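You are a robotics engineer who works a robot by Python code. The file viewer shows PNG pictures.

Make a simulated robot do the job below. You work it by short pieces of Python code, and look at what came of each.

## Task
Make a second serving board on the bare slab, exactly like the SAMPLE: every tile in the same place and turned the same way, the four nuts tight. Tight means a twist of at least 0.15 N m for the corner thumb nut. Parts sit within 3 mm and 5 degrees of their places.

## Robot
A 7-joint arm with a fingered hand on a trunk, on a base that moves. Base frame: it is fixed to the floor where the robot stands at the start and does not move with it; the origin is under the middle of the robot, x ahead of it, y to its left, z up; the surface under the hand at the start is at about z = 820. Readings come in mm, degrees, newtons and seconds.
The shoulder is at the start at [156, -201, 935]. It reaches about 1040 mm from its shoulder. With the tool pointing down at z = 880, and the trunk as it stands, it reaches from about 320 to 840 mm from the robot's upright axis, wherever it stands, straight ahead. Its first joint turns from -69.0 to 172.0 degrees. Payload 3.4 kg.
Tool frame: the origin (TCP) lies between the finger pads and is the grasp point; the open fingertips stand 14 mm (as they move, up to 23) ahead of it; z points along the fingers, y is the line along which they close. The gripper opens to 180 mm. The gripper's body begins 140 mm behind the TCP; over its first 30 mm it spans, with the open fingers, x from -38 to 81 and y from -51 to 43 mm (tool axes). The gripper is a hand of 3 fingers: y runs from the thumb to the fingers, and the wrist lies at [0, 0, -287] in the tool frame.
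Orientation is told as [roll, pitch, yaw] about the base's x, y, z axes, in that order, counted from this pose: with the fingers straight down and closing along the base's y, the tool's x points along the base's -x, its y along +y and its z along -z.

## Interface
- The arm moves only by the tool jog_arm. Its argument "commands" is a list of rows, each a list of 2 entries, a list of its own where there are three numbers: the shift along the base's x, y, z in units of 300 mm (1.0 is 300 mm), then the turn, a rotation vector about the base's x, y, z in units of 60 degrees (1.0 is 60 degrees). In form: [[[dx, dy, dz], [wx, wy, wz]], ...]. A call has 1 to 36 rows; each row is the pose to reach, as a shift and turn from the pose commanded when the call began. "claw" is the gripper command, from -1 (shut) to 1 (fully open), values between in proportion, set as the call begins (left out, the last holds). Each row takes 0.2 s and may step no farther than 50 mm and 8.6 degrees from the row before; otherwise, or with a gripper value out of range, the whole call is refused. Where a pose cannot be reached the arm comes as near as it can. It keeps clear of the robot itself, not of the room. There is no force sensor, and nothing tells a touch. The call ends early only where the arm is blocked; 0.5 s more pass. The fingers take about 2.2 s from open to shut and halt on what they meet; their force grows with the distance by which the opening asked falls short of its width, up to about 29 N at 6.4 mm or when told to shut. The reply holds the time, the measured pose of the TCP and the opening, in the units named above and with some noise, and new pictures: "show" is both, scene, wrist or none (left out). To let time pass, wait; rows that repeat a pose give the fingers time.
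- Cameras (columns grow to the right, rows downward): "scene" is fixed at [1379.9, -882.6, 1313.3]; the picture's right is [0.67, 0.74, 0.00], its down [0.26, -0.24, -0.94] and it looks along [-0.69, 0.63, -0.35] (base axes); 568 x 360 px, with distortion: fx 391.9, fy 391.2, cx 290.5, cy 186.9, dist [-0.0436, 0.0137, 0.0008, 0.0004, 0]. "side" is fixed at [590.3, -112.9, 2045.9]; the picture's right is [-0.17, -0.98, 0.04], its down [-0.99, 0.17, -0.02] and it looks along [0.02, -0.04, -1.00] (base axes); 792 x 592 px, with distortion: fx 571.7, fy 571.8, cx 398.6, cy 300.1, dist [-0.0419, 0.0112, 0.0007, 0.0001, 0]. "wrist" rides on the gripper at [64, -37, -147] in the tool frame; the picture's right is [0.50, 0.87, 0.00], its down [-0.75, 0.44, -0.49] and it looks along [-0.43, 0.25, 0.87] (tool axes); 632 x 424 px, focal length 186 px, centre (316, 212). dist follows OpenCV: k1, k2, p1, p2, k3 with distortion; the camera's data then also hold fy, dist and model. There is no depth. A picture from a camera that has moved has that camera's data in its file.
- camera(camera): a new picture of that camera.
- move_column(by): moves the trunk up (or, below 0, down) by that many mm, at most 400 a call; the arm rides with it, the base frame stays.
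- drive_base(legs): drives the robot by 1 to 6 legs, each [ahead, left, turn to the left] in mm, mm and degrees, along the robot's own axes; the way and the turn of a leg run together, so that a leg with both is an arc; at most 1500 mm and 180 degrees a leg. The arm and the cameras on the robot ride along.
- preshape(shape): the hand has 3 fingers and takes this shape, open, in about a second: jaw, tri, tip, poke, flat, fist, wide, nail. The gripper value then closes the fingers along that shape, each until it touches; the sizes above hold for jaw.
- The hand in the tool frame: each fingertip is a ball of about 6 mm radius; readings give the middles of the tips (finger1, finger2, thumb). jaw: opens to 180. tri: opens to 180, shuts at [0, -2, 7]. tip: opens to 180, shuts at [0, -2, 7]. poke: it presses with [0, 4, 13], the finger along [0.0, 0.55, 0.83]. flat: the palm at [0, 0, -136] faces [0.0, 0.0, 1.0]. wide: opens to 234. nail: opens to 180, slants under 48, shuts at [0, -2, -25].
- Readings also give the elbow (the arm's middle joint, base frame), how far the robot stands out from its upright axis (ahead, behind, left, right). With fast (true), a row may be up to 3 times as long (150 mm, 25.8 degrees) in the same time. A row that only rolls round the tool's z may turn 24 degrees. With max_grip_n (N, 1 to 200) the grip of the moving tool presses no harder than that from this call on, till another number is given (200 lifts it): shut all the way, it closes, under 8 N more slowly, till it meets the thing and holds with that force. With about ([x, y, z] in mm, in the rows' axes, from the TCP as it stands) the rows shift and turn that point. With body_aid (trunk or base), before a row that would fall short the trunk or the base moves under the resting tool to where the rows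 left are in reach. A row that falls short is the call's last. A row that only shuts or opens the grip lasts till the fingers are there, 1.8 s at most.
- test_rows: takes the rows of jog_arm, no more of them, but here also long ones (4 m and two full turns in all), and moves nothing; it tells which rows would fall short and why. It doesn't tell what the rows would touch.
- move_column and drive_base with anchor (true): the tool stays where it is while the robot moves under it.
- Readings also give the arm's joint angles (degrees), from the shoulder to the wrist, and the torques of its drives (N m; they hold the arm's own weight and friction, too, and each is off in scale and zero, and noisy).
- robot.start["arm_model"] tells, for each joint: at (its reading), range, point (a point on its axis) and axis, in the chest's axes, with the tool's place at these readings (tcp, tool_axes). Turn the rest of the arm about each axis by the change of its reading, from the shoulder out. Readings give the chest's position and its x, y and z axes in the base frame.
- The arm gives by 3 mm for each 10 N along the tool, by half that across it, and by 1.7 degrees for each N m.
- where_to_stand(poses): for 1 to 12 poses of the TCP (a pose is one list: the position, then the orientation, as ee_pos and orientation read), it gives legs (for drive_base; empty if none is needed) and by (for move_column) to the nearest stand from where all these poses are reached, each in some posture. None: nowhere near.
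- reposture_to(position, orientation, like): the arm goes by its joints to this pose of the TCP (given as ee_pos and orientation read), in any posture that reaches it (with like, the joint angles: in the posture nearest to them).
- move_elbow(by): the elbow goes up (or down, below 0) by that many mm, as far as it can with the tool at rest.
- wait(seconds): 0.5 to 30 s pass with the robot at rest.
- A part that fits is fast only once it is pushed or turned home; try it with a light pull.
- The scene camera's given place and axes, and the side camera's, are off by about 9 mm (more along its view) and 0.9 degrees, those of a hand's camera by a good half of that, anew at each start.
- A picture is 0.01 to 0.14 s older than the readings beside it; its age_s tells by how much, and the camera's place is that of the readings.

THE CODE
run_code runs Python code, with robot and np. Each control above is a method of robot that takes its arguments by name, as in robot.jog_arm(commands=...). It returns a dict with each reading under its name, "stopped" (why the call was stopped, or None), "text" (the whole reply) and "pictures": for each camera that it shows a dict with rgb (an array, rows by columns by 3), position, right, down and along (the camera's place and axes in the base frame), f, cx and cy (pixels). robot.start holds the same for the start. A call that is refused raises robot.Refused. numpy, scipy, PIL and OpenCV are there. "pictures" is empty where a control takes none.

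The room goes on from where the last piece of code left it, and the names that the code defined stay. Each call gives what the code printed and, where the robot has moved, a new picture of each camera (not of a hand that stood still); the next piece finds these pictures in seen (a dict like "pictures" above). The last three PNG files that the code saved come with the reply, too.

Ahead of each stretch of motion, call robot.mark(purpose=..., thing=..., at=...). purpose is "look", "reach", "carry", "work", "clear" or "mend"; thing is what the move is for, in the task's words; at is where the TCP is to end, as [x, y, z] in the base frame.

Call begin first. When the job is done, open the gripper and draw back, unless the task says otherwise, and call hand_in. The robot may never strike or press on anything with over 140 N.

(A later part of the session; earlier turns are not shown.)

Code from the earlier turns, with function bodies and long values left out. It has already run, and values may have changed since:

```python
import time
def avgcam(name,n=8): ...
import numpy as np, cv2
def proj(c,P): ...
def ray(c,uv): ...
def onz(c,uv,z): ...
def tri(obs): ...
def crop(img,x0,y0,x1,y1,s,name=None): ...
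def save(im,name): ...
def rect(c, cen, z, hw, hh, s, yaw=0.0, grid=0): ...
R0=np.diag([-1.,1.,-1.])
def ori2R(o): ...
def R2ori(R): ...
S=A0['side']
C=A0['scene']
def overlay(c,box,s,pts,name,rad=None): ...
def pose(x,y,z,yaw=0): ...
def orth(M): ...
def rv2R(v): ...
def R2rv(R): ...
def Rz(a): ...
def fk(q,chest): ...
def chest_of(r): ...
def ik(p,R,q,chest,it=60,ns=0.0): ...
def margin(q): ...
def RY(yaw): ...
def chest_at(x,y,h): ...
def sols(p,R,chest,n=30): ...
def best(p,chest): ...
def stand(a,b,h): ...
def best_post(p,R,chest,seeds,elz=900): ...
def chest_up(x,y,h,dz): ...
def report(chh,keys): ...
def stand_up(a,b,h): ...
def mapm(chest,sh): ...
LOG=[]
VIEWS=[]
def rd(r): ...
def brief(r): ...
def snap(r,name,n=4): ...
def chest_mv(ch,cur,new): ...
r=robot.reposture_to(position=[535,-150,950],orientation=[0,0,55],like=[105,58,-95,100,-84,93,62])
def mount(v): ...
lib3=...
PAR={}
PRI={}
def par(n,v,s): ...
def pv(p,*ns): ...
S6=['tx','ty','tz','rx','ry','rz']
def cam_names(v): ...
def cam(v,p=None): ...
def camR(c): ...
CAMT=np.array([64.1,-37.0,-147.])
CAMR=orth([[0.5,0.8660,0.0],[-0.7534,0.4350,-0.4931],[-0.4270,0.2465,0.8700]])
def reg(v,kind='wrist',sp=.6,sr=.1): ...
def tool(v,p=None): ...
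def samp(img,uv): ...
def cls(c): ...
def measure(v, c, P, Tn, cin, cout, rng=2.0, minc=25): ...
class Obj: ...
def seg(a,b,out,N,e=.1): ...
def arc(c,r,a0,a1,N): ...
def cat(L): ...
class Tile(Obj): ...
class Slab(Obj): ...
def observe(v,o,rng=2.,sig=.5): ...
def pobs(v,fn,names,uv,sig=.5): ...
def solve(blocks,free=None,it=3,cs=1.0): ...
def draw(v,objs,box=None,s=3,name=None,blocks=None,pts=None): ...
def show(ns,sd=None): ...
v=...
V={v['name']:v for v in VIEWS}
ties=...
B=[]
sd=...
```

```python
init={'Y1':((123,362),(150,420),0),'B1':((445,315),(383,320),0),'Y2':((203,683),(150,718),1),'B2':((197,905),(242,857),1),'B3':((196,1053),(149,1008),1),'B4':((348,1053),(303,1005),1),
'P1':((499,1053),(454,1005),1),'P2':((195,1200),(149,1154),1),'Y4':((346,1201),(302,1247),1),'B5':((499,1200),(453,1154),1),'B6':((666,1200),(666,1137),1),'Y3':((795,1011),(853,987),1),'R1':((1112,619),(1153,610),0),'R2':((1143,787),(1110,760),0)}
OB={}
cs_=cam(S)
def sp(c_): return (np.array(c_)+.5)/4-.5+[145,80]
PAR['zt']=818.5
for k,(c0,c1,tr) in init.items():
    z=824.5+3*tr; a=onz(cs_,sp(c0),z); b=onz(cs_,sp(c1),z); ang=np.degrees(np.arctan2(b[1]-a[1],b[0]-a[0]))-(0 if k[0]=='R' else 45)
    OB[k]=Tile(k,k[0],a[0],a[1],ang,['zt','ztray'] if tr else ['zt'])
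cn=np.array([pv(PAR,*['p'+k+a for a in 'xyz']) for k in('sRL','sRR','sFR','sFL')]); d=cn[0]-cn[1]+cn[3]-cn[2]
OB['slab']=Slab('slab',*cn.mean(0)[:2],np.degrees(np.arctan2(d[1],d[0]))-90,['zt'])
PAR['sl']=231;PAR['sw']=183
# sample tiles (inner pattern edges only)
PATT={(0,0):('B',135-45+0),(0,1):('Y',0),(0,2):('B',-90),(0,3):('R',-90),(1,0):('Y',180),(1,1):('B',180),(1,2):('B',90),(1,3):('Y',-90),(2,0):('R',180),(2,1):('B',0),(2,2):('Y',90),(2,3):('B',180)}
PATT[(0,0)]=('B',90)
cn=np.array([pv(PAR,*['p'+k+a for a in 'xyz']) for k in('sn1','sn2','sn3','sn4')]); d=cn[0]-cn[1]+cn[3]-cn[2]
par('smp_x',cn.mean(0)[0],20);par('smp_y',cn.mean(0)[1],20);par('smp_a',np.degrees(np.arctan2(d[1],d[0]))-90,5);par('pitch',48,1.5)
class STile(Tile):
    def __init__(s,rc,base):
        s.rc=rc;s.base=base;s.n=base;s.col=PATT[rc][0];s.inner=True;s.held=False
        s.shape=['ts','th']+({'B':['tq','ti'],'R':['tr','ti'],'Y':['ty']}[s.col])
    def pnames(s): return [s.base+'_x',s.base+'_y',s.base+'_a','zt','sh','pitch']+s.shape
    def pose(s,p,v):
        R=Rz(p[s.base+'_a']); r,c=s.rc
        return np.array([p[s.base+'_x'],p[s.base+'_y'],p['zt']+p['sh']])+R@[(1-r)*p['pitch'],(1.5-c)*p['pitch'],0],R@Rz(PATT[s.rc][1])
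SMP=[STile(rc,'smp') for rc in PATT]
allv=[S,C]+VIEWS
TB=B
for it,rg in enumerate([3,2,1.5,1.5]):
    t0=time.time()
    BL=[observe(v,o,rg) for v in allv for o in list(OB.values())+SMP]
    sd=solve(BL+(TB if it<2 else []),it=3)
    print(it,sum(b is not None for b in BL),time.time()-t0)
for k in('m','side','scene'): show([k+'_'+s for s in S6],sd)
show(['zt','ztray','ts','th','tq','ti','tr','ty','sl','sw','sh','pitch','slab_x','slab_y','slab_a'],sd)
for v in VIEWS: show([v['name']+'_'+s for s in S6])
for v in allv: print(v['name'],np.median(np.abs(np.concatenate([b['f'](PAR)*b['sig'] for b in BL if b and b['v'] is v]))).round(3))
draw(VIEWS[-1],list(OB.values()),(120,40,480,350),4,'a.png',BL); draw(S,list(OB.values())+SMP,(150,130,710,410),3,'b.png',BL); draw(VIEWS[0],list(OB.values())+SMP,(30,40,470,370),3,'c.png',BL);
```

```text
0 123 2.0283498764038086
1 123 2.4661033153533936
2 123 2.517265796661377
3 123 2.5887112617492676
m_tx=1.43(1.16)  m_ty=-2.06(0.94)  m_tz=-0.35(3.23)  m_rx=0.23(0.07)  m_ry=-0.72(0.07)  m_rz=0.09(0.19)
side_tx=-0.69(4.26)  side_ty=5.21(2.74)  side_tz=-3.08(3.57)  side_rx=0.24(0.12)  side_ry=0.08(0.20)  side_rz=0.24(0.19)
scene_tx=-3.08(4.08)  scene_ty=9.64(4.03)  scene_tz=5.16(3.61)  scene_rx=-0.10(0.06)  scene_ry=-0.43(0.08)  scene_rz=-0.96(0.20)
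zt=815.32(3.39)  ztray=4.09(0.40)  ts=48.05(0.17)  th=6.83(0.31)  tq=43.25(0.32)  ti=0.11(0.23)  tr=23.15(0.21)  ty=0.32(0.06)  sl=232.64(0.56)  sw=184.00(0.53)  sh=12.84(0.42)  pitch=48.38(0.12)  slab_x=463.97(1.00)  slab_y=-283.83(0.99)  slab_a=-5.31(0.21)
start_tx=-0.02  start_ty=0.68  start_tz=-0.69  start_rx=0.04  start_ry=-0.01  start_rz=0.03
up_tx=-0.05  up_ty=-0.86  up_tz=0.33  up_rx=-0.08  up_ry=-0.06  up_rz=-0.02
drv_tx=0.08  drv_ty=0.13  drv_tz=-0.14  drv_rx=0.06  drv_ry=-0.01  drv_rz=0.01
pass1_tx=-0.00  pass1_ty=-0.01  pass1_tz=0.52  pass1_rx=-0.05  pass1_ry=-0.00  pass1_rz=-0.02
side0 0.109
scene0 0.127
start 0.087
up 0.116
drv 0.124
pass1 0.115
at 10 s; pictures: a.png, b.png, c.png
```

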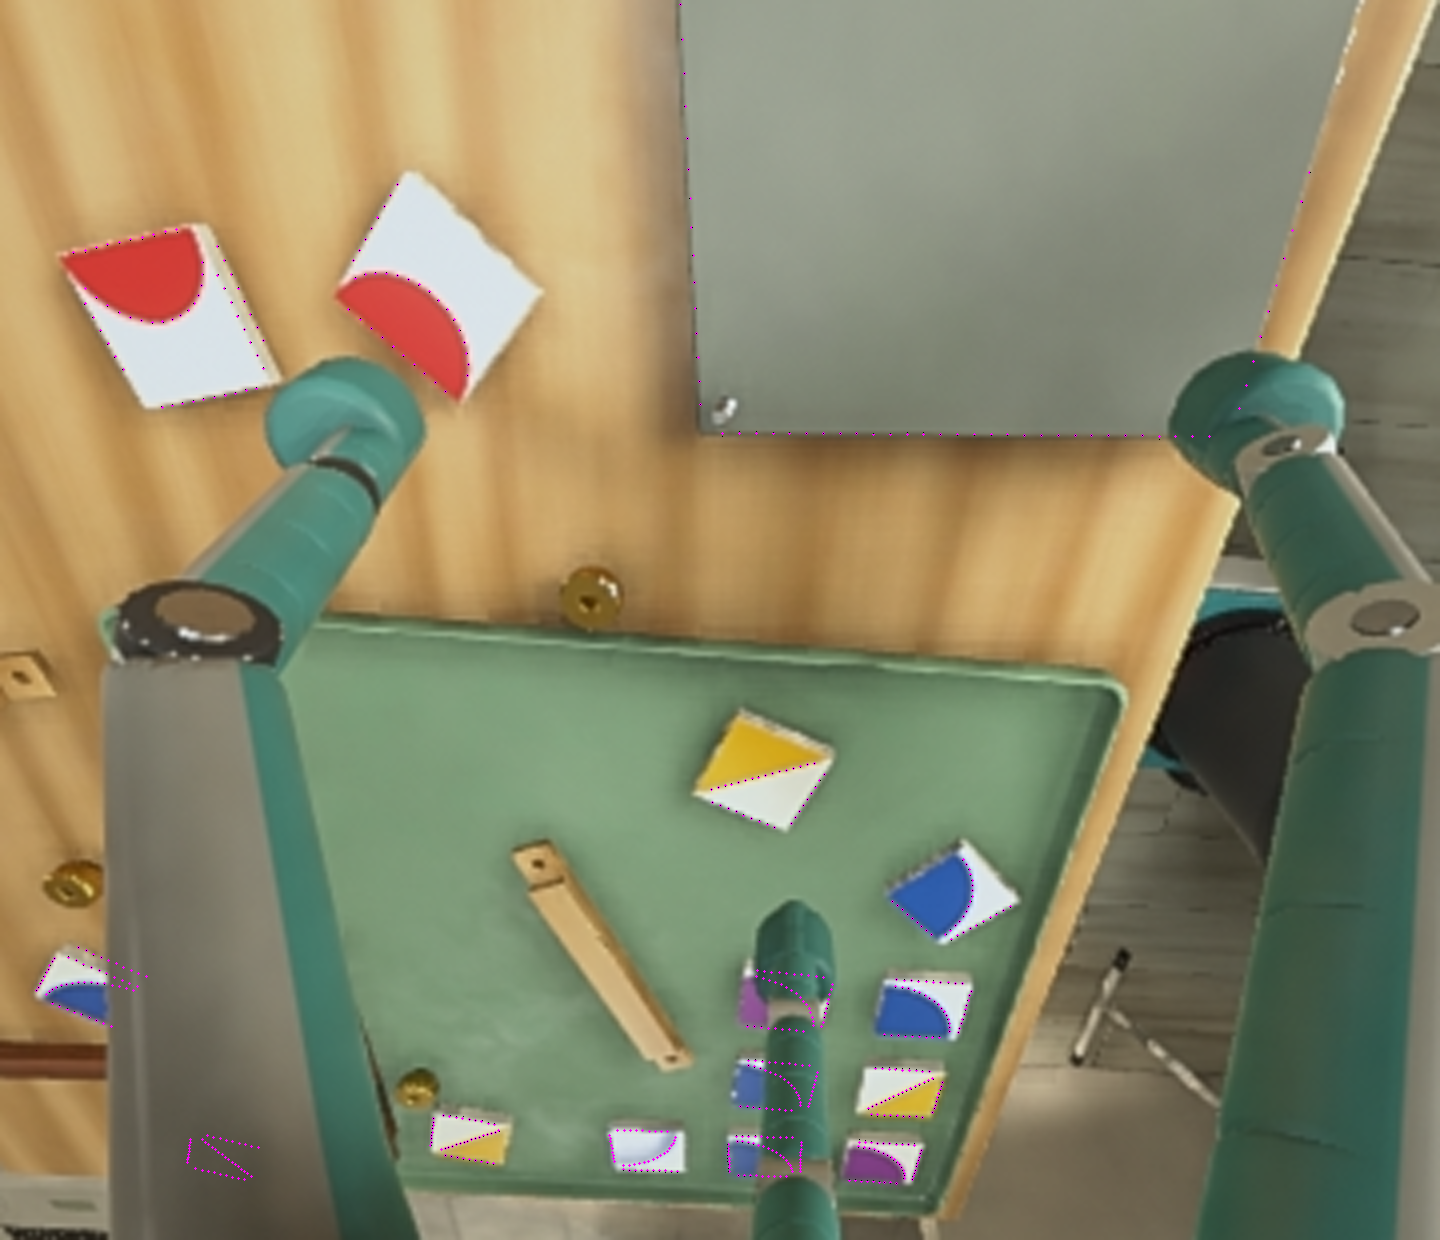

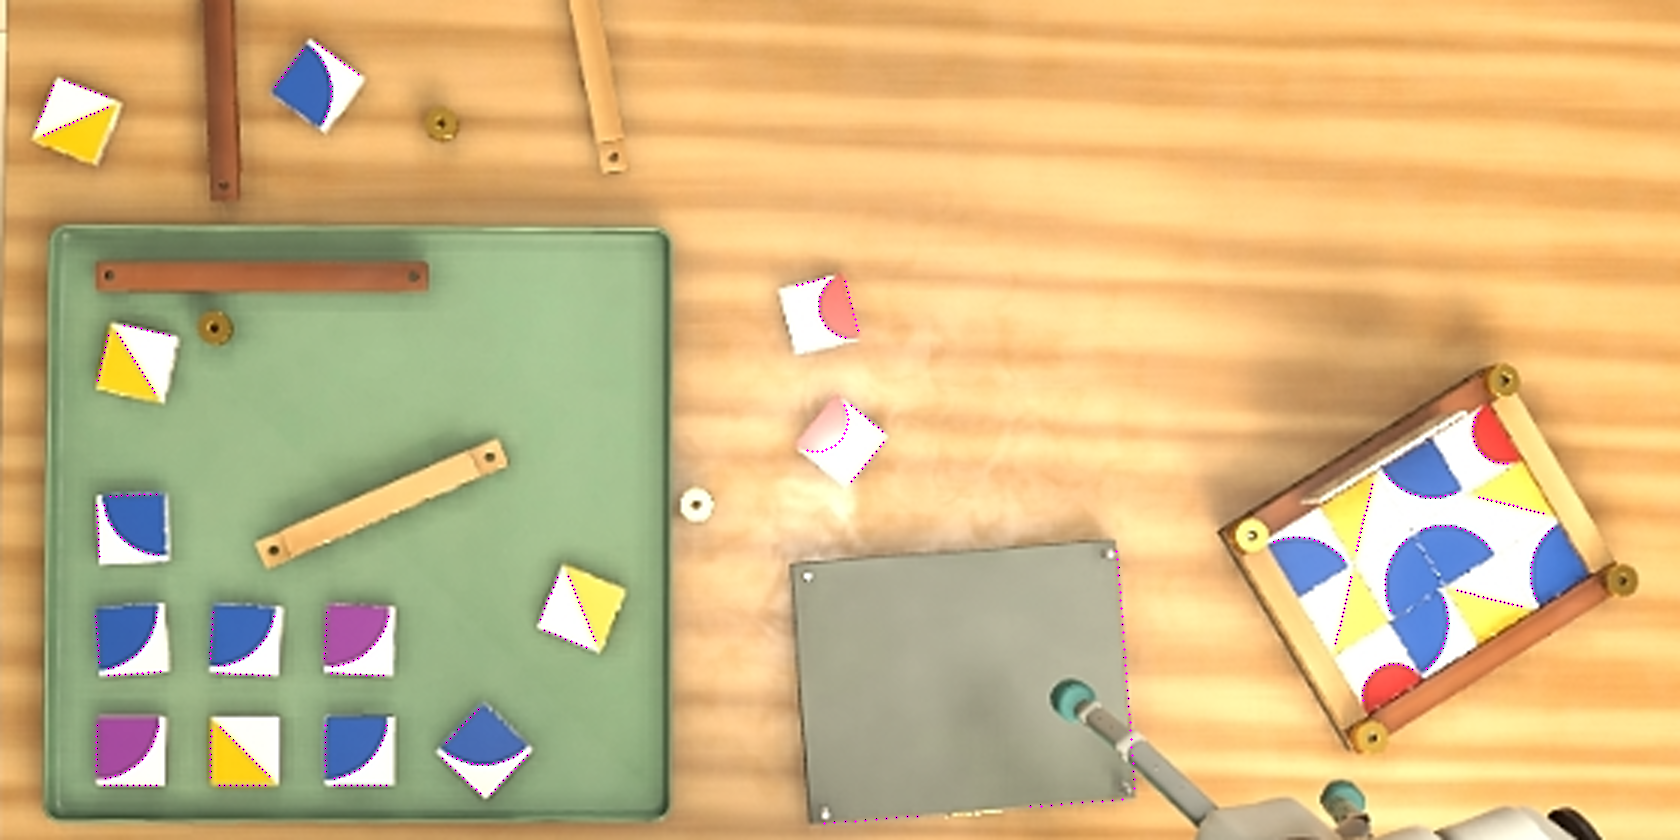

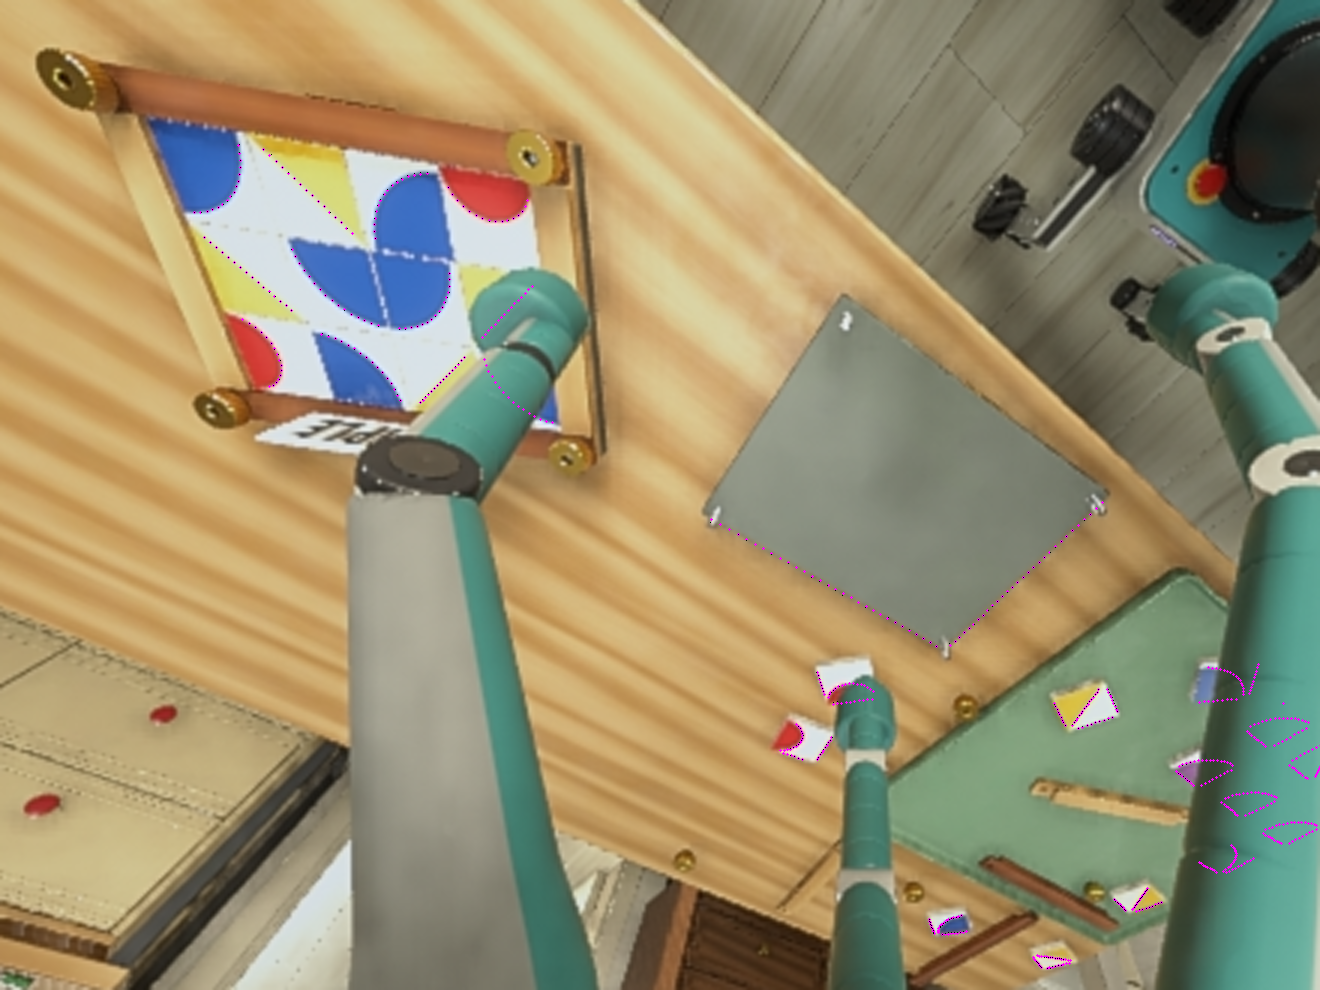

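```python
lib4=r'''
class Strip(Obj):
    minc=18
    def __init__(s,n,x,y,a,zs,held=False,sig=8):
        s.n=n;s.zs=zs;s.held=held;s.dark=n[0]=='D'
        s.shape=['Dl' if s.dark else 'Ll','Dh' if s.dark else 'Lh','w','h','lap','hr']
        if held:
            for k,val,sg in zip(S6,[x,y,zs,0,0,a],[sig,sig,1.5,3,2,10]): par(n+'_'+k,val,sg)
        else: par(n+'_x',x,sig*3);par(n+'_y',y,sig*3);par(n+'_a',a,20)
    def holes(s,p,v=None,z=None):
        o,R=s.pose(p,v); z=(p['h'] if s.dark else p['h']/2) if z is None else z; a=p[s.shape[1]]/2
        return np.array([[a,0,z],[-a,0,z]])@R.T+o
    def local(s,p):
        a=p[s.shape[0]]/2;hh=p[s.shape[1]]/2;b=p['w']/2;h=p['h'];m=a-p['lap'];L=[]
        zt=h if s.dark else h/2
        for sg in(1,-1): L.append(arc([sg*hh,0,zt],p['hr'],0,330,12))
        at,ab=(a,m) if s.dark else (m,a)
        for sg in(1,-1): L.append(seg([-at,sg*b,h],[at,sg*b,h],[0,sg,0],30,.03))
        for sg in(1,-1): L.append(seg([sg*a,-b,zt],[sg*a,b,zt],[sg,0,0],6,.2))
        for sg in(1,-1): L.append(seg([-at,sg*b,0],[at,sg*b,0],[0,sg,0],30,.1 if s.dark else .03))
        for sg in(1,-1): L.append(seg([sg*a,-b,zt-h/2],[sg*a,b,zt-h/2],[sg,0,0],6,.2))
        return cat(L)
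    def select(s,p,v,c):
        P,O,Tt=s.world(p,v); a=slice(24,96); b=slice(96,168)
        near=((c['position']-P[a])*O[a]).sum(1)>0
        d=proj(c,P[b])-proj(c,P[a]); tg=proj(c,P[a]+Tt[a])-proj(c,P[a]); tg/=np.linalg.norm(tg,axis=1)[:,None]
        wd=abs(d[:,0]*tg[:,1]-d[:,1]*tg[:,0])
        hr=np.linalg.norm(proj(c,P[:24]+O[:24]*p['hr'])-proj(c,P[:24]),axis=1)
        ok=np.r_[hr>1.5,~near|(wd>3),near&(wd>3)]
        k='dw' if s.dark else 'wood'
        return ok,['notf']*24+[k]*72+['notf']*72,[k]*24+['notf']*144
CMD={}
def setcmd(p,yaw,tilt=(0,0)): CMD.update(p=np.array(p,float),yaw=float(yaw),tilt=np.array(tilt,float))
def Rof(yaw,tilt): return rv2R(np.radians([tilt[0],tilt[1],0]))@RY(yaw)
def rows_of(pts):
    # pts: list of [x,y,z,yaw,tx,ty]
    Rs=Rof(CMD['yaw'],CMD['tilt']); out=[]
    for q in pts:
        w=R2rv(Rof(q[3],q[4:6])@Rs.T); dy=np.radians(q[3]-CMD['yaw'])
        n=np.linalg.norm(w)
        if n>1e-9 and abs(w[2]-dy)>np.pi: w=w*(1-2*np.pi/n)
        out.append([[float(x) for x in (np.array(q[:3])-CMD['p'])/300],[float(x) for x in np.degrees(w)/60]])
    return out
def cur6(): return np.r_[CMD['p'],CMD['yaw'],CMD['tilt']]
def full(k,prev):
    k=list(k); return np.array(k+list(prev[len(k):]),float)
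def plan(keys,vmax=46,wmax=8.3,v0=10,v1=8,acc=14,blend=25):
    K=[cur6()]
    for k in keys: K.append(full(k,K[-1]))
    K=np.array(K); D=[K[0]]
    def line(a,b,n=40):
        for t in np.linspace(0,1,n)[1:]: D.append(a+(b-a)*t)
    def ln(a,b): return max(np.linalg.norm((b-a)[:3]),np.linalg.norm((b-a)[3:])*vmax/wmax)
    a=K[0]
    for i in range(1,len(K)-1):
        l0=max(ln(K[i-1],K[i]),1e-6);l1=max(ln(K[i],K[i+1]),1e-6)
        p0=K[i]+(K[i-1]-K[i])*min(blend/l0,.5); p1=K[i]+(K[i+1]-K[i])*min(blend/l1,.5)
        line(a,p0)
        for t in np.linspace(0,1,20)[1:]: D.append((1-t)**2*p0+2*t*(1-t)*K[i]+t*t*p1)
        a=p1
    line(a,K[-1]); D=np.array(D)
    s=np.r_[0,np.cumsum([ln(D[i],D[i+1]) for i in range(len(D)-1)])]; L=s[-1]
    for n in range(1,200):
        st=np.minimum(np.minimum(v0+acc*np.arange(n),v1+acc*np.arange(n)[::-1]),vmax)
        if st.sum()>=L: break
    u=np.cumsum(st)/st.sum()*L
    return [np.array([np.interp(x,s,D[:,j]) for j in range(6)]) for x in u]
def claw_of(w): return float(np.clip(w/90-1,-1,1))
LAST={}
def run(pts,w=None,grip=None,test=True,quiet=False,**kw):
    r=None
    while pts:
        part,pts=pts[:36],pts[36:]
        rows=rows_of(part)
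        if test:
            t=robot.test_rows(commands=rows)
            if 'every row is in reach' not in t['text']: raise RuntimeError(t['text'])
        a=dict(kw)
        if w is not None: a['claw']=claw_of(w); CMD['w']=w
        if grip is not None: a['max_grip_n']=grip
        r=robot.jog_arm(commands=rows,**a); w=None
        q=part[-1]; setcmd(q[:3],q[3],q[4:6]); x=rd(r); x['cmd']=q.copy(); LOG.append(x); LAST['r']=r
        if r['stopped']: print('STOPPED',r['text']); raise RuntimeError('stopped')
    if not quiet: rep(r)
    return r
def rep(r):
    e=np.array(r['ee_pos'])-CMD['p']; eo=np.degrees(R2rv(ori2R(r['orientation'])@Rof(CMD['yaw'],CMD['tilt']).T))
    print('t %.1f cmd'%r['t'],cur6().round(1),'err',e.round(1),eo.round(2),'w',r['width'],'q',np.round(r['joint angles']).astype(int),'tau',r['joint torques'])
def go(keys,w=None,grip=None,hold=0,test=True,quiet=False,**kw):
    pts=plan(keys,**kw); pts=pts+[pts[-1]]*hold
    return run(pts,w,grip,test,quiet)
def hand(w,grip=None):
    r=run([cur6()],w,grip,test=False); print(r['fingertips']); return r
NV=[0]
def look(name,n=3):
    NV[0]+=1; v=snap(LAST['r'],'%s%d'%(name,NV[0]),n); reg(v); v['cmd']=cur6(); V[v['name']]=v; return v
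def pos(o): return o.pose(PAR,None)[0]
'''
open('lib4.py','w').write(lib4); exec(lib4)
for n,val,s in [('Ll',184,3),('Dl',232.5,3),('Lh',164.5,3),('Dh',213,3),('w',19,2),('h',11,2),('lap',19.5,1),('hr',3.3,1)]: par(n,val,s)
cs_=cam(S)
for k,(a,b,tr) in {'L2':((240.8,313),(312.8,282),1),'L1':((354.3,182),(339.8,107),0),'D2':((186,221.5),(287.5,221.8),1),'D1':((224.2,191.5),(220.2,92.3),0)}.items():
    z=PAR['zt']+4*tr+(11 if k[0]=='D' else 5.5); a=onz(cs_,a,z); b=onz(cs_,b,z); m=(a+b)/2
    OB[k]=Strip(k,m[0],m[1],np.degrees(np.arctan2(*(a-b)[1::-1])),['zt','ztray'] if tr else ['zt'])
    print(k,m,np.linalg.norm(a-b),PAR[k+'_a'])
for it,rg in enumerate([2,1.5]):
    BL=[observe(v,o,rg) for v in allv for o in list(OB.values())+SMP]
    sd=solve(BL,it=3)
show(['Ll','Dl','Lh','Dh','w','h','lap','hr','L2_x','L2_y','L2_a','zt'],sd)
draw(VIEWS[-1],[OB['L2']],(235,235,315,320),10,'a.png',BL); draw(S,[OB[k] for k in('L1','L2','D1','D2')],(170,80,380,330),5,'b.png',BL);
for v in VIEWS: print(v['_pt'].round(1),v['r']['ee_pos'],R2ori(v['_Rt']).round(2),v['r']['orientation'])
```

```text
L2 [657.10793054 102.50345845 824.82459681] 165.70812738801257 103.89544266920456
L1 [958.20319218 -97.54638384 820.82459681] 166.4594837103303 -178.4945943687183
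D2 [829.45284949 159.50963579 830.32459681] 214.5990444257273 80.39938377883503
D1 [1005.12075943  164.56056033  826.32459681] 215.00859890540426 173.53397874276632
Ll=185.79(0.68)  Dl=234.21(1.52)  Lh=166.40(0.81)  Dh=213.00(3.00)  w=20.21(0.19)  h=10.97(0.20)  lap=19.50(1.00)  hr=3.02(0.22)  L2_x=657.16(1.21)  L2_y=102.25(1.43)  L2_a=103.88(0.25)  zt=815.41(3.37)
[ 375.  -368.1 1036.3] [374.6, -364.5, 1036.3] [ 0.01  0.12 -0.05] [0.1, 0.2, 0.0]
[ 375.6 -367.  1255. ] [375.7, -366.9, 1255.6] [0.15 0.17 0.06] [0.1, 0.2, 0.0]
[ 395.4 -198.9 1256.1] [395.8, -197.9, 1256.3] [ 1.000e-02  1.200e-01 -1.012e+01] [0.1, 0.1, -10.1]
[ 536.  -151.1  949.3] [534.9, -149.2, 949.4] [ 0.23 -0.31 55.07] [0.3, -0.3, 55.1]
at 10 s; pictures: a.png, b.png
```

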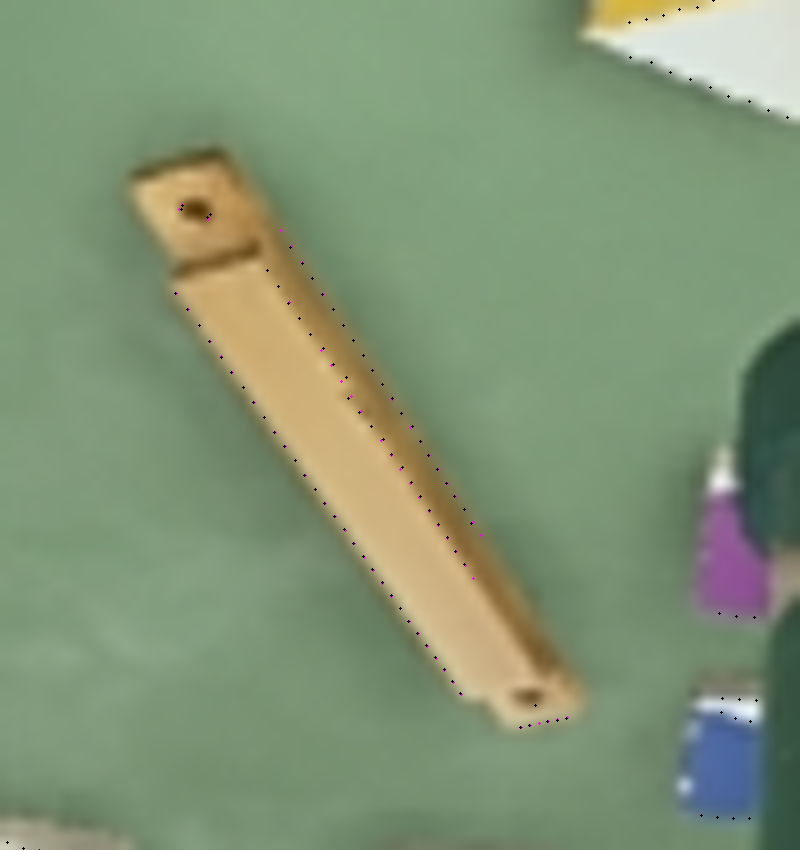

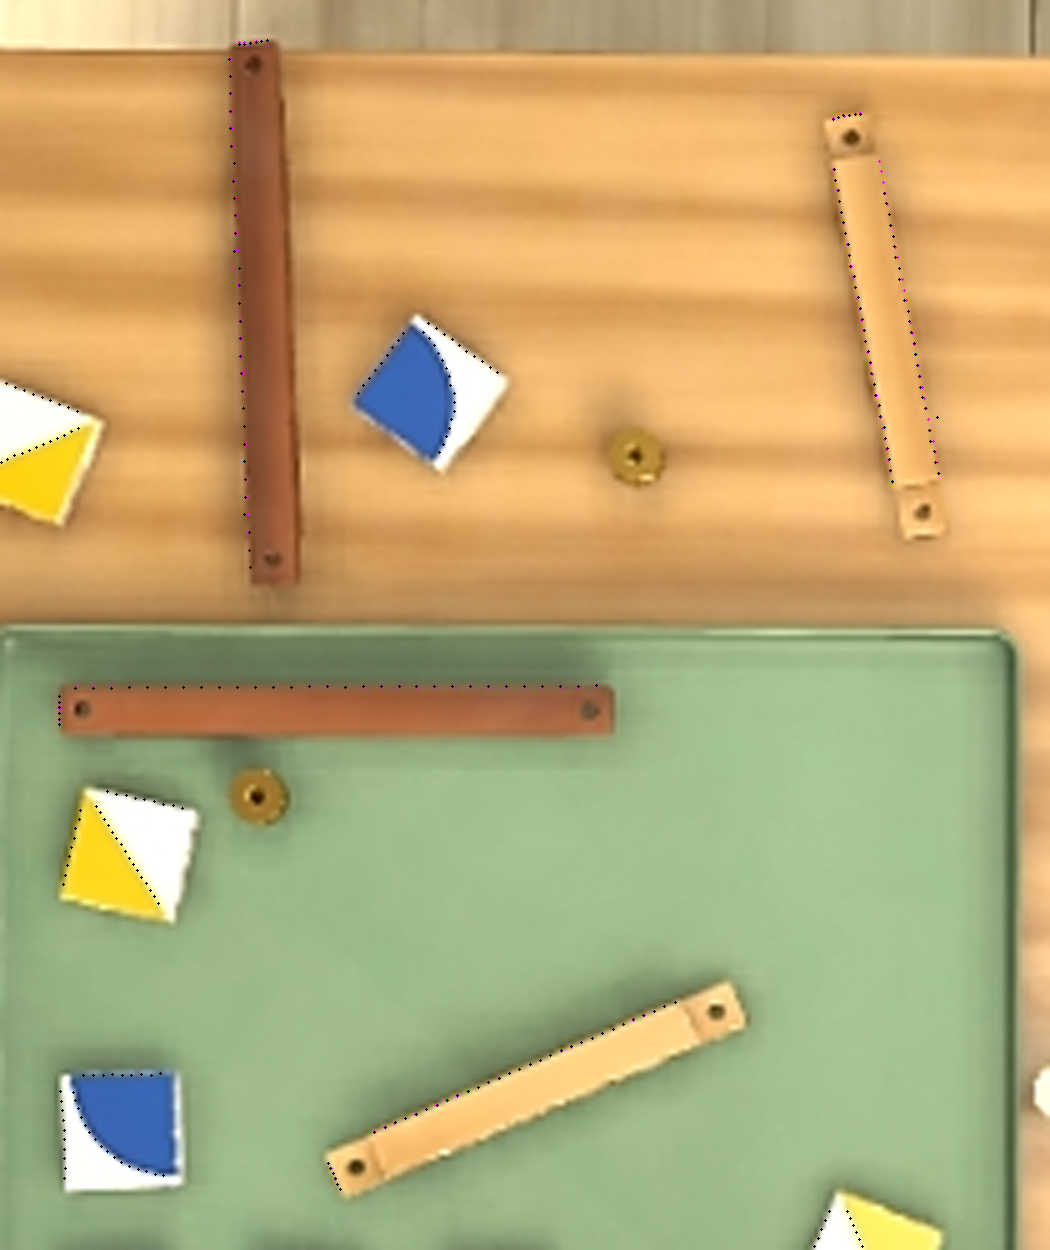

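```python
setcmd([535,-150,950],55)
robot.mark(purpose='reach',thing='light strip',at=[657,102,835])
r=go([[657,102,905,103.9],[657,102,866,103.9]],w=56,blend=60)
print(r['fingertips'])
v=look('L2pre',4); print(v['_pt'].round(1),R2ori(v['_Rt']).round(2))
```

```text
t 13.1 cmd [657.  102.  866.  103.9   0.    0. ] err [0.7 0.2 1.6] [ 0.1   0.02 -0.  ] w 54.9 q [ 97  26 -93  83 -89  88  33] tau [34.2, 0.32, 8.4, 1.4, 0.78, -0.03, -0.17]
[[29.3, 16.8, 7.1], [-29.1, 17.7, 7.6], [-0.7, -33.9, 6.9]]
[656.2 100.5 866.6] [-9.0000e-02 -2.0000e-02  1.0386e+02]
at 13 s; pictures: scene, wrist, side
```

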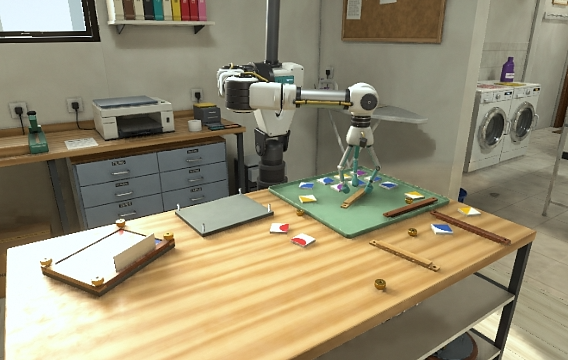

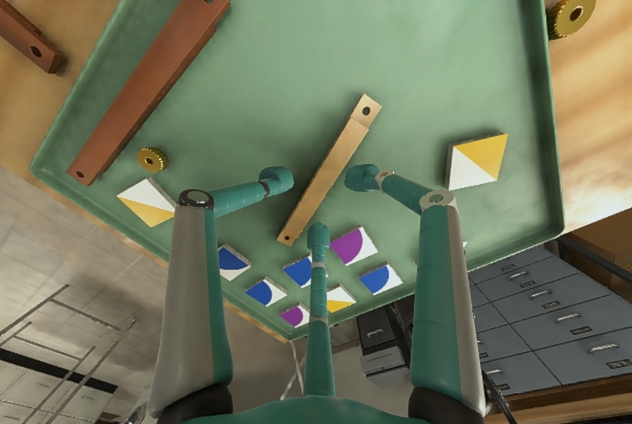

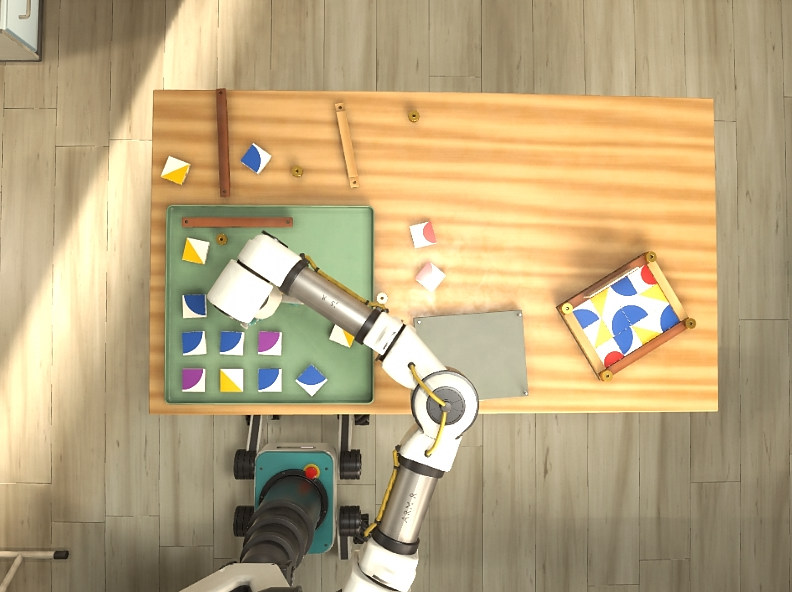

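```python
allv=[S,C]+VIEWS
for it,rg in enumerate([3,2,1.5]):
    BL=[observe(v,o,rg) for v in allv for o in list(OB.values())+SMP]
    sd=solve(BL,it=3)
for k in('m','side','scene'): show([k+'_'+s for s in S6],sd)
show(['zt','ztray','ts','th','tq','ti','tr','ty','sl','sw','sh','pitch','slab_x','slab_y','slab_a'],sd)
show(['Ll','Dl','Lh','Dh','w','h','lap','hr','L2_x','L2_y','L2_a','zt'],sd)
for v in VIEWS: show([v['name']+'_'+s for s in S6]); print('   ',tool(v)[0].round(1),v['r']['ee_pos'])
v=VIEWS[-1]; tp,tR=tool(v); tips=np.array(v['r']['fingertips'])@tR.T+tp
draw(v,[OB['L2']],(250,85,400,260),7,'a.png',BL)
overlay(cam(v),(250,150,400,262),9,tips,'b.png',6)
crop(v['rgb'],0,0,240,230,5,'c.png');
```

```text
m_tx=2.23(1.05)  m_ty=-3.31(0.74)  m_tz=-0.45(3.22)  m_rx=0.27(0.05)  m_ry=-0.78(0.05)  m_rz=0.07(0.17)
side_tx=0.18(2.96)  side_ty=4.69(2.16)  side_tz=-3.54(3.45)  side_rx=0.19(0.09)  side_ry=0.13(0.14)  side_rz=0.25(0.17)
scene_tx=-4.30(3.49)  scene_ty=9.26(3.44)  scene_tz=5.21(3.40)  scene_rx=-0.11(0.05)  scene_ry=-0.47(0.06)  scene_rz=-0.94(0.17)
zt=815.24(3.30)  ztray=3.85(0.25)  ts=48.06(0.12)  th=7.16(0.12)  tq=43.32(0.30)  ti=0.10(0.22)  tr=23.16(0.20)  ty=0.27(0.05)  sl=232.65(0.48)  sw=184.03(0.46)  sh=12.99(0.36)  pitch=48.43(0.10)  slab_x=463.89(0.91)  slab_y=-285.50(0.69)  slab_a=-5.30(0.19)
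Ll=185.54(0.43)  Dl=234.22(0.64)  Lh=165.85(0.42)  Dh=214.27(0.62)  w=19.94(0.09)  h=11.06(0.12)  lap=19.50(1.00)  hr=3.28(0.06)  L2_x=656.93(0.76)  L2_y=100.68(1.01)  L2_a=103.95(0.18)  zt=815.24(3.30)
start_tx=0.24  start_ty=0.55  start_tz=-0.70  start_rx=0.03  start_ry=-0.01  start_rz=0.03
    [ 375.3 -367.6 1035.6] [374.6, -364.5, 1036.3]
up_tx=-0.14  up_ty=-0.79  up_tz=0.24  up_rx=-0.10  up_ry=-0.08  up_rz=-0.03
    [ 375.5 -367.7 1255.2] [375.7, -366.9, 1255.6]
drv_tx=0.30  drv_ty=0.11  drv_tz=-0.38  drv_rx=0.05  drv_ry=-0.02  drv_rz=0.00
    [ 395.7 -198.8 1255.7] [395.8, -197.9, 1256.3]
pass1_tx=-0.81  pass1_ty=-0.27  pass1_tz=0.38  pass1_rx=-0.11  pass1_ry=0.07  pass1_rz=-0.00
    [ 535.2 -151.3  949.7] [534.9, -149.2, 949.4]
L2pre1_tx=0.42  L2pre1_ty=0.37  L2pre1_tz=0.48  L2pre1_rx=0.05  L2pre1_ry=0.03  L2pre1_rz=-0.00
    [656.7 100.8 867. ] [657.7, 102.2, 867.6]
at 13 s; pictures: a.png, b.png, c.png
```

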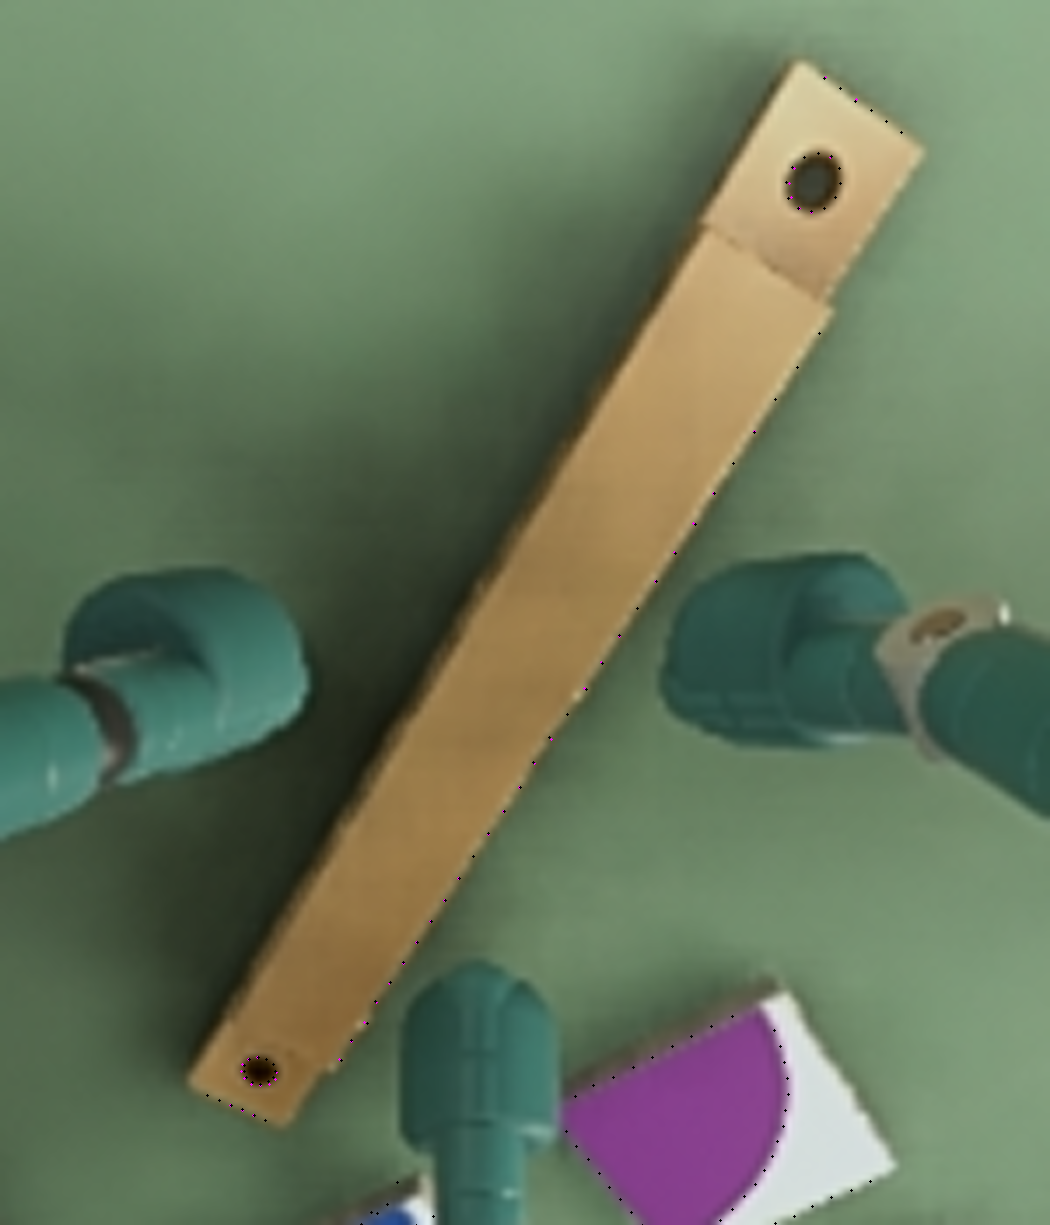

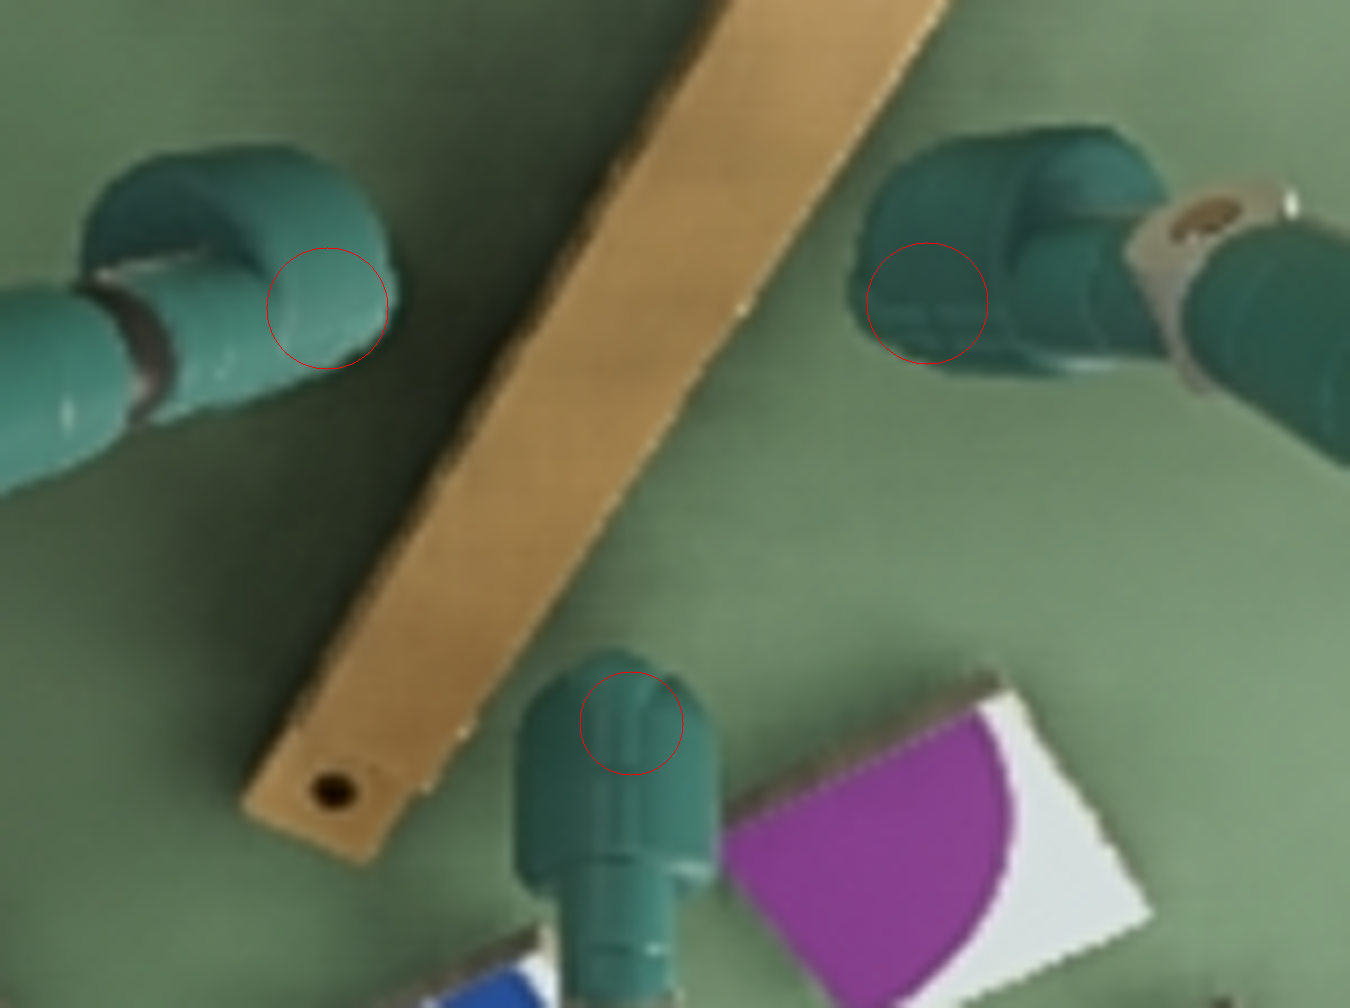

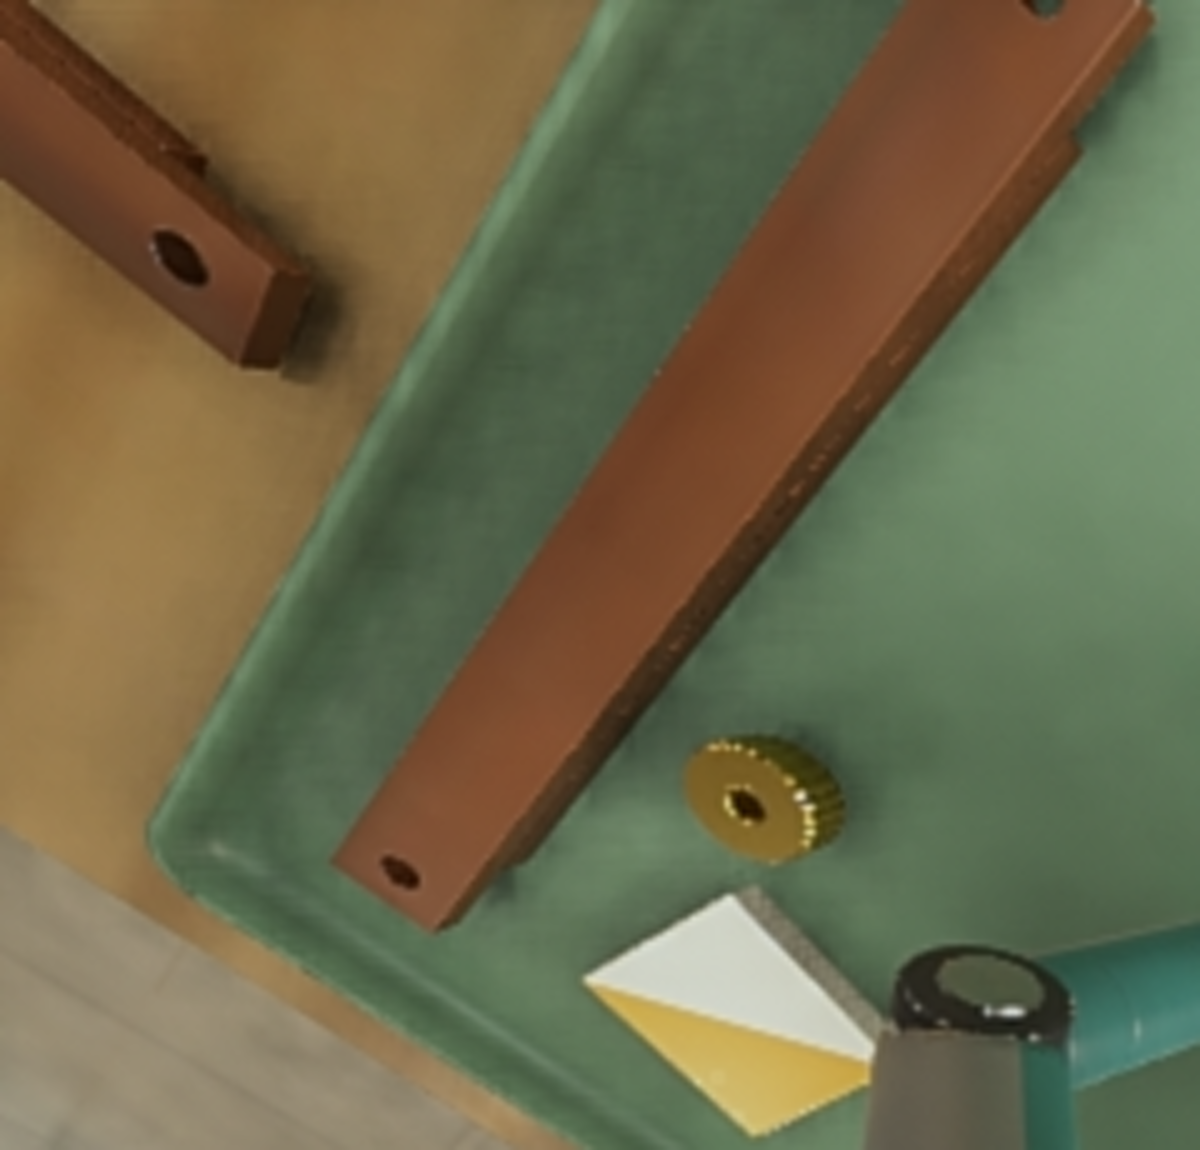

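```python
v=VIEWS[-1]; tp,tR=tool(v); a=PAR['L2_a']
tgt=pos(OB['L2'])+Rz(a)@[0,6.3,0]
c=CMD['p'][:2]+(tgt-tp)[:2]; print(tgt,c)
r=go([[c[0],c[1],852,a],[c[0],c[1],832,a]],v1=3,acc=5,blend=8)
print(r['fingertips'])
v=look('L2dn',3)
def fitview(v,objs,rngs=(2.5,1.5),free=None):
    fr=(lambda n:n.startswith(v['name']+'_') or (free is not None and free(n)))
    for rg in rngs:
        bl=[observe(v,o,rg) for o in objs]; sd=solve(bl,fr,it=2)
    return bl,sd
for s in S6[:3]: par(v['name']+'_'+s,0,1.5)
bl,sd=fitview(v,list(OB.values())); print(v['_pt'].round(2),tool(v)[0].round(2),r['ee_pos'],R2ori(tool(v)[1]).round(2))
```

```text
[650.82089888  99.15811008 819.08983775] [651.16280151 100.31786262]
t 14.7 cmd [651.2 100.3 832.  104.    0.    0. ] err [-0.4  1.1  5.9] [ 0.17 -0.27 -0.25] w 56.7 q [ 95  26 -94  84 -91  86  34] tau [26.65, -0.6, 4.81, 1.18, 0.17, -0.14, -0.27]
[[29.3, 16.6, 7.0], [-30.3, 17.2, 6.7], [-0.7, -33.9, 6.9]]
[651.18 100.36 839.12] [650.06 100.26 837.63] [650.8, 101.4, 837.9] [-2.0000e-01 -1.0000e-02  1.0379e+02]
at 15 s; pictures: scene, wrist, side
```

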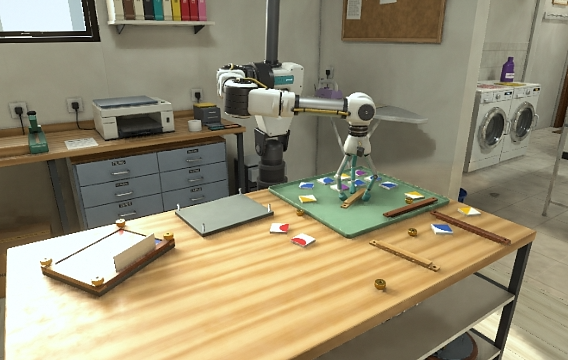

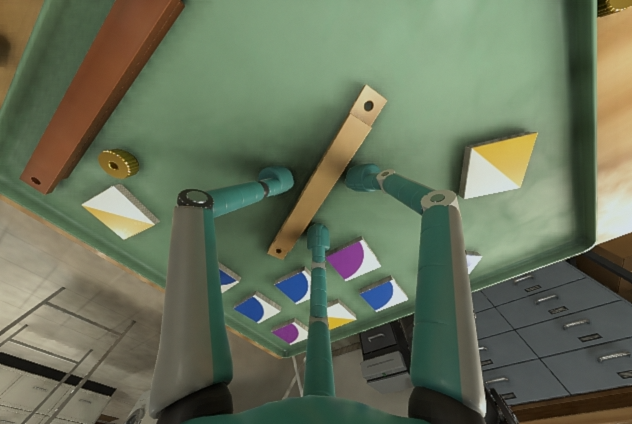

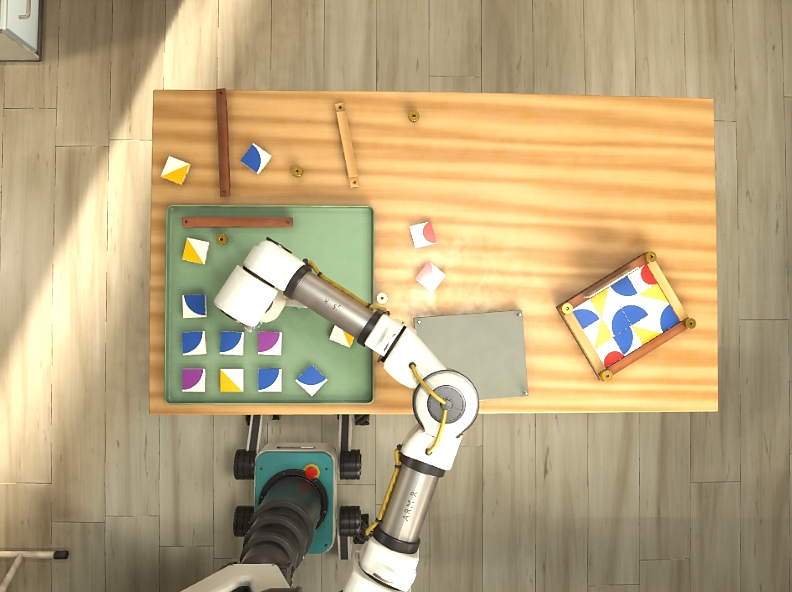

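```python
par('zt',820,.2)
for v in VIEWS:
    for s in S6[:3]: PRI[v['name']+'_'+s]=(0,.9)
PAR['m_tz']-=4.7; PAR['side_tz']+=4.7; PAR['scene_tz']+=4.7
allv=[S,C]+VIEWS
for it,rg in enumerate([1.5]):
    BL=[observe(v,o,rg) for v in allv for o in list(OB.values())+SMP]
    sd=solve(BL,it=3)
show(['m_'+s for s in S6],sd); show(['zt','ztray','ts','th','h','w','hr','Lh','Ll','sh'],sd)
for v in VIEWS: print('   ',tool(v)[0].round(1),v['_pt'].round(1),v['r']['ee_pos'])
BL_STATIC=[b for b in BL if b]
p=CMD['p']
r=run([np.r_[p[0],p[1],838,CMD['yaw'],0,0]])
r=hand(0,12)
v=look('L2gr',3)
```

```text
m_tx=1.84(1.22)  m_ty=-2.63(0.84)  m_tz=-4.30(0.79)  m_rx=0.26(0.05)  m_ry=-0.76(0.05)  m_rz=0.08(0.19)
zt=819.99(0.20)  ztray=3.79(0.24)  ts=47.95(0.11)  th=7.17(0.08)  h=11.13(0.09)  w=19.85(0.07)  hr=3.30(0.05)  Lh=165.53(0.40)  Ll=185.18(0.43)  sh=12.93(0.36)
    [ 375.2 -367.3 1035.8] [ 375.  -368.1 1036.3] [374.6, -364.5, 1036.3]
    [ 375.6 -367.8 1255. ] [ 375.6 -367.  1255. ] [375.7, -366.9, 1255.6]
    [ 395.6 -198.8 1255.6] [ 395.4 -198.9 1256.1] [395.8, -197.9, 1256.3]
    [ 535.5 -151.4  950.1] [ 536.  -151.1  949.3] [534.9, -149.2, 949.4]
    [657.1 100.9 867.7] [656.2 100.5 866.6] [657.7, 102.2, 867.6]
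    [650.6 100.3 838.3] [651.2 100.4 839.1] [650.8, 101.4, 837.9]
t 15.5 cmd [651.2 100.3 838.  104.    0.    0. ] err [-0.6 -0.7  1.2] [ 0.19  0.05 -0.15] w 55.2 q [ 95  26 -94  84 -91  86  34] tau [33.84, 0.45, 8.11, 2.21, 0.47, 0.07, -0.19]
t 17.1 cmd [651.2 100.3 838.  104.    0.    0. ] err [-0.3 -1.   1.1] [ 0.22 -0.05 -0.15] w 23.6 q [ 95  26 -94  84 -91  86  34] tau [34.21, -0.51, 8.45, 1.67, 0.78, 0.07, -0.21]
[[10.4, 10.2, 6.0], [-10.3, 9.6, 5.7], [0.2, -19.2, 7.2]]
at 17 s; pictures: scene, wrist, side
```

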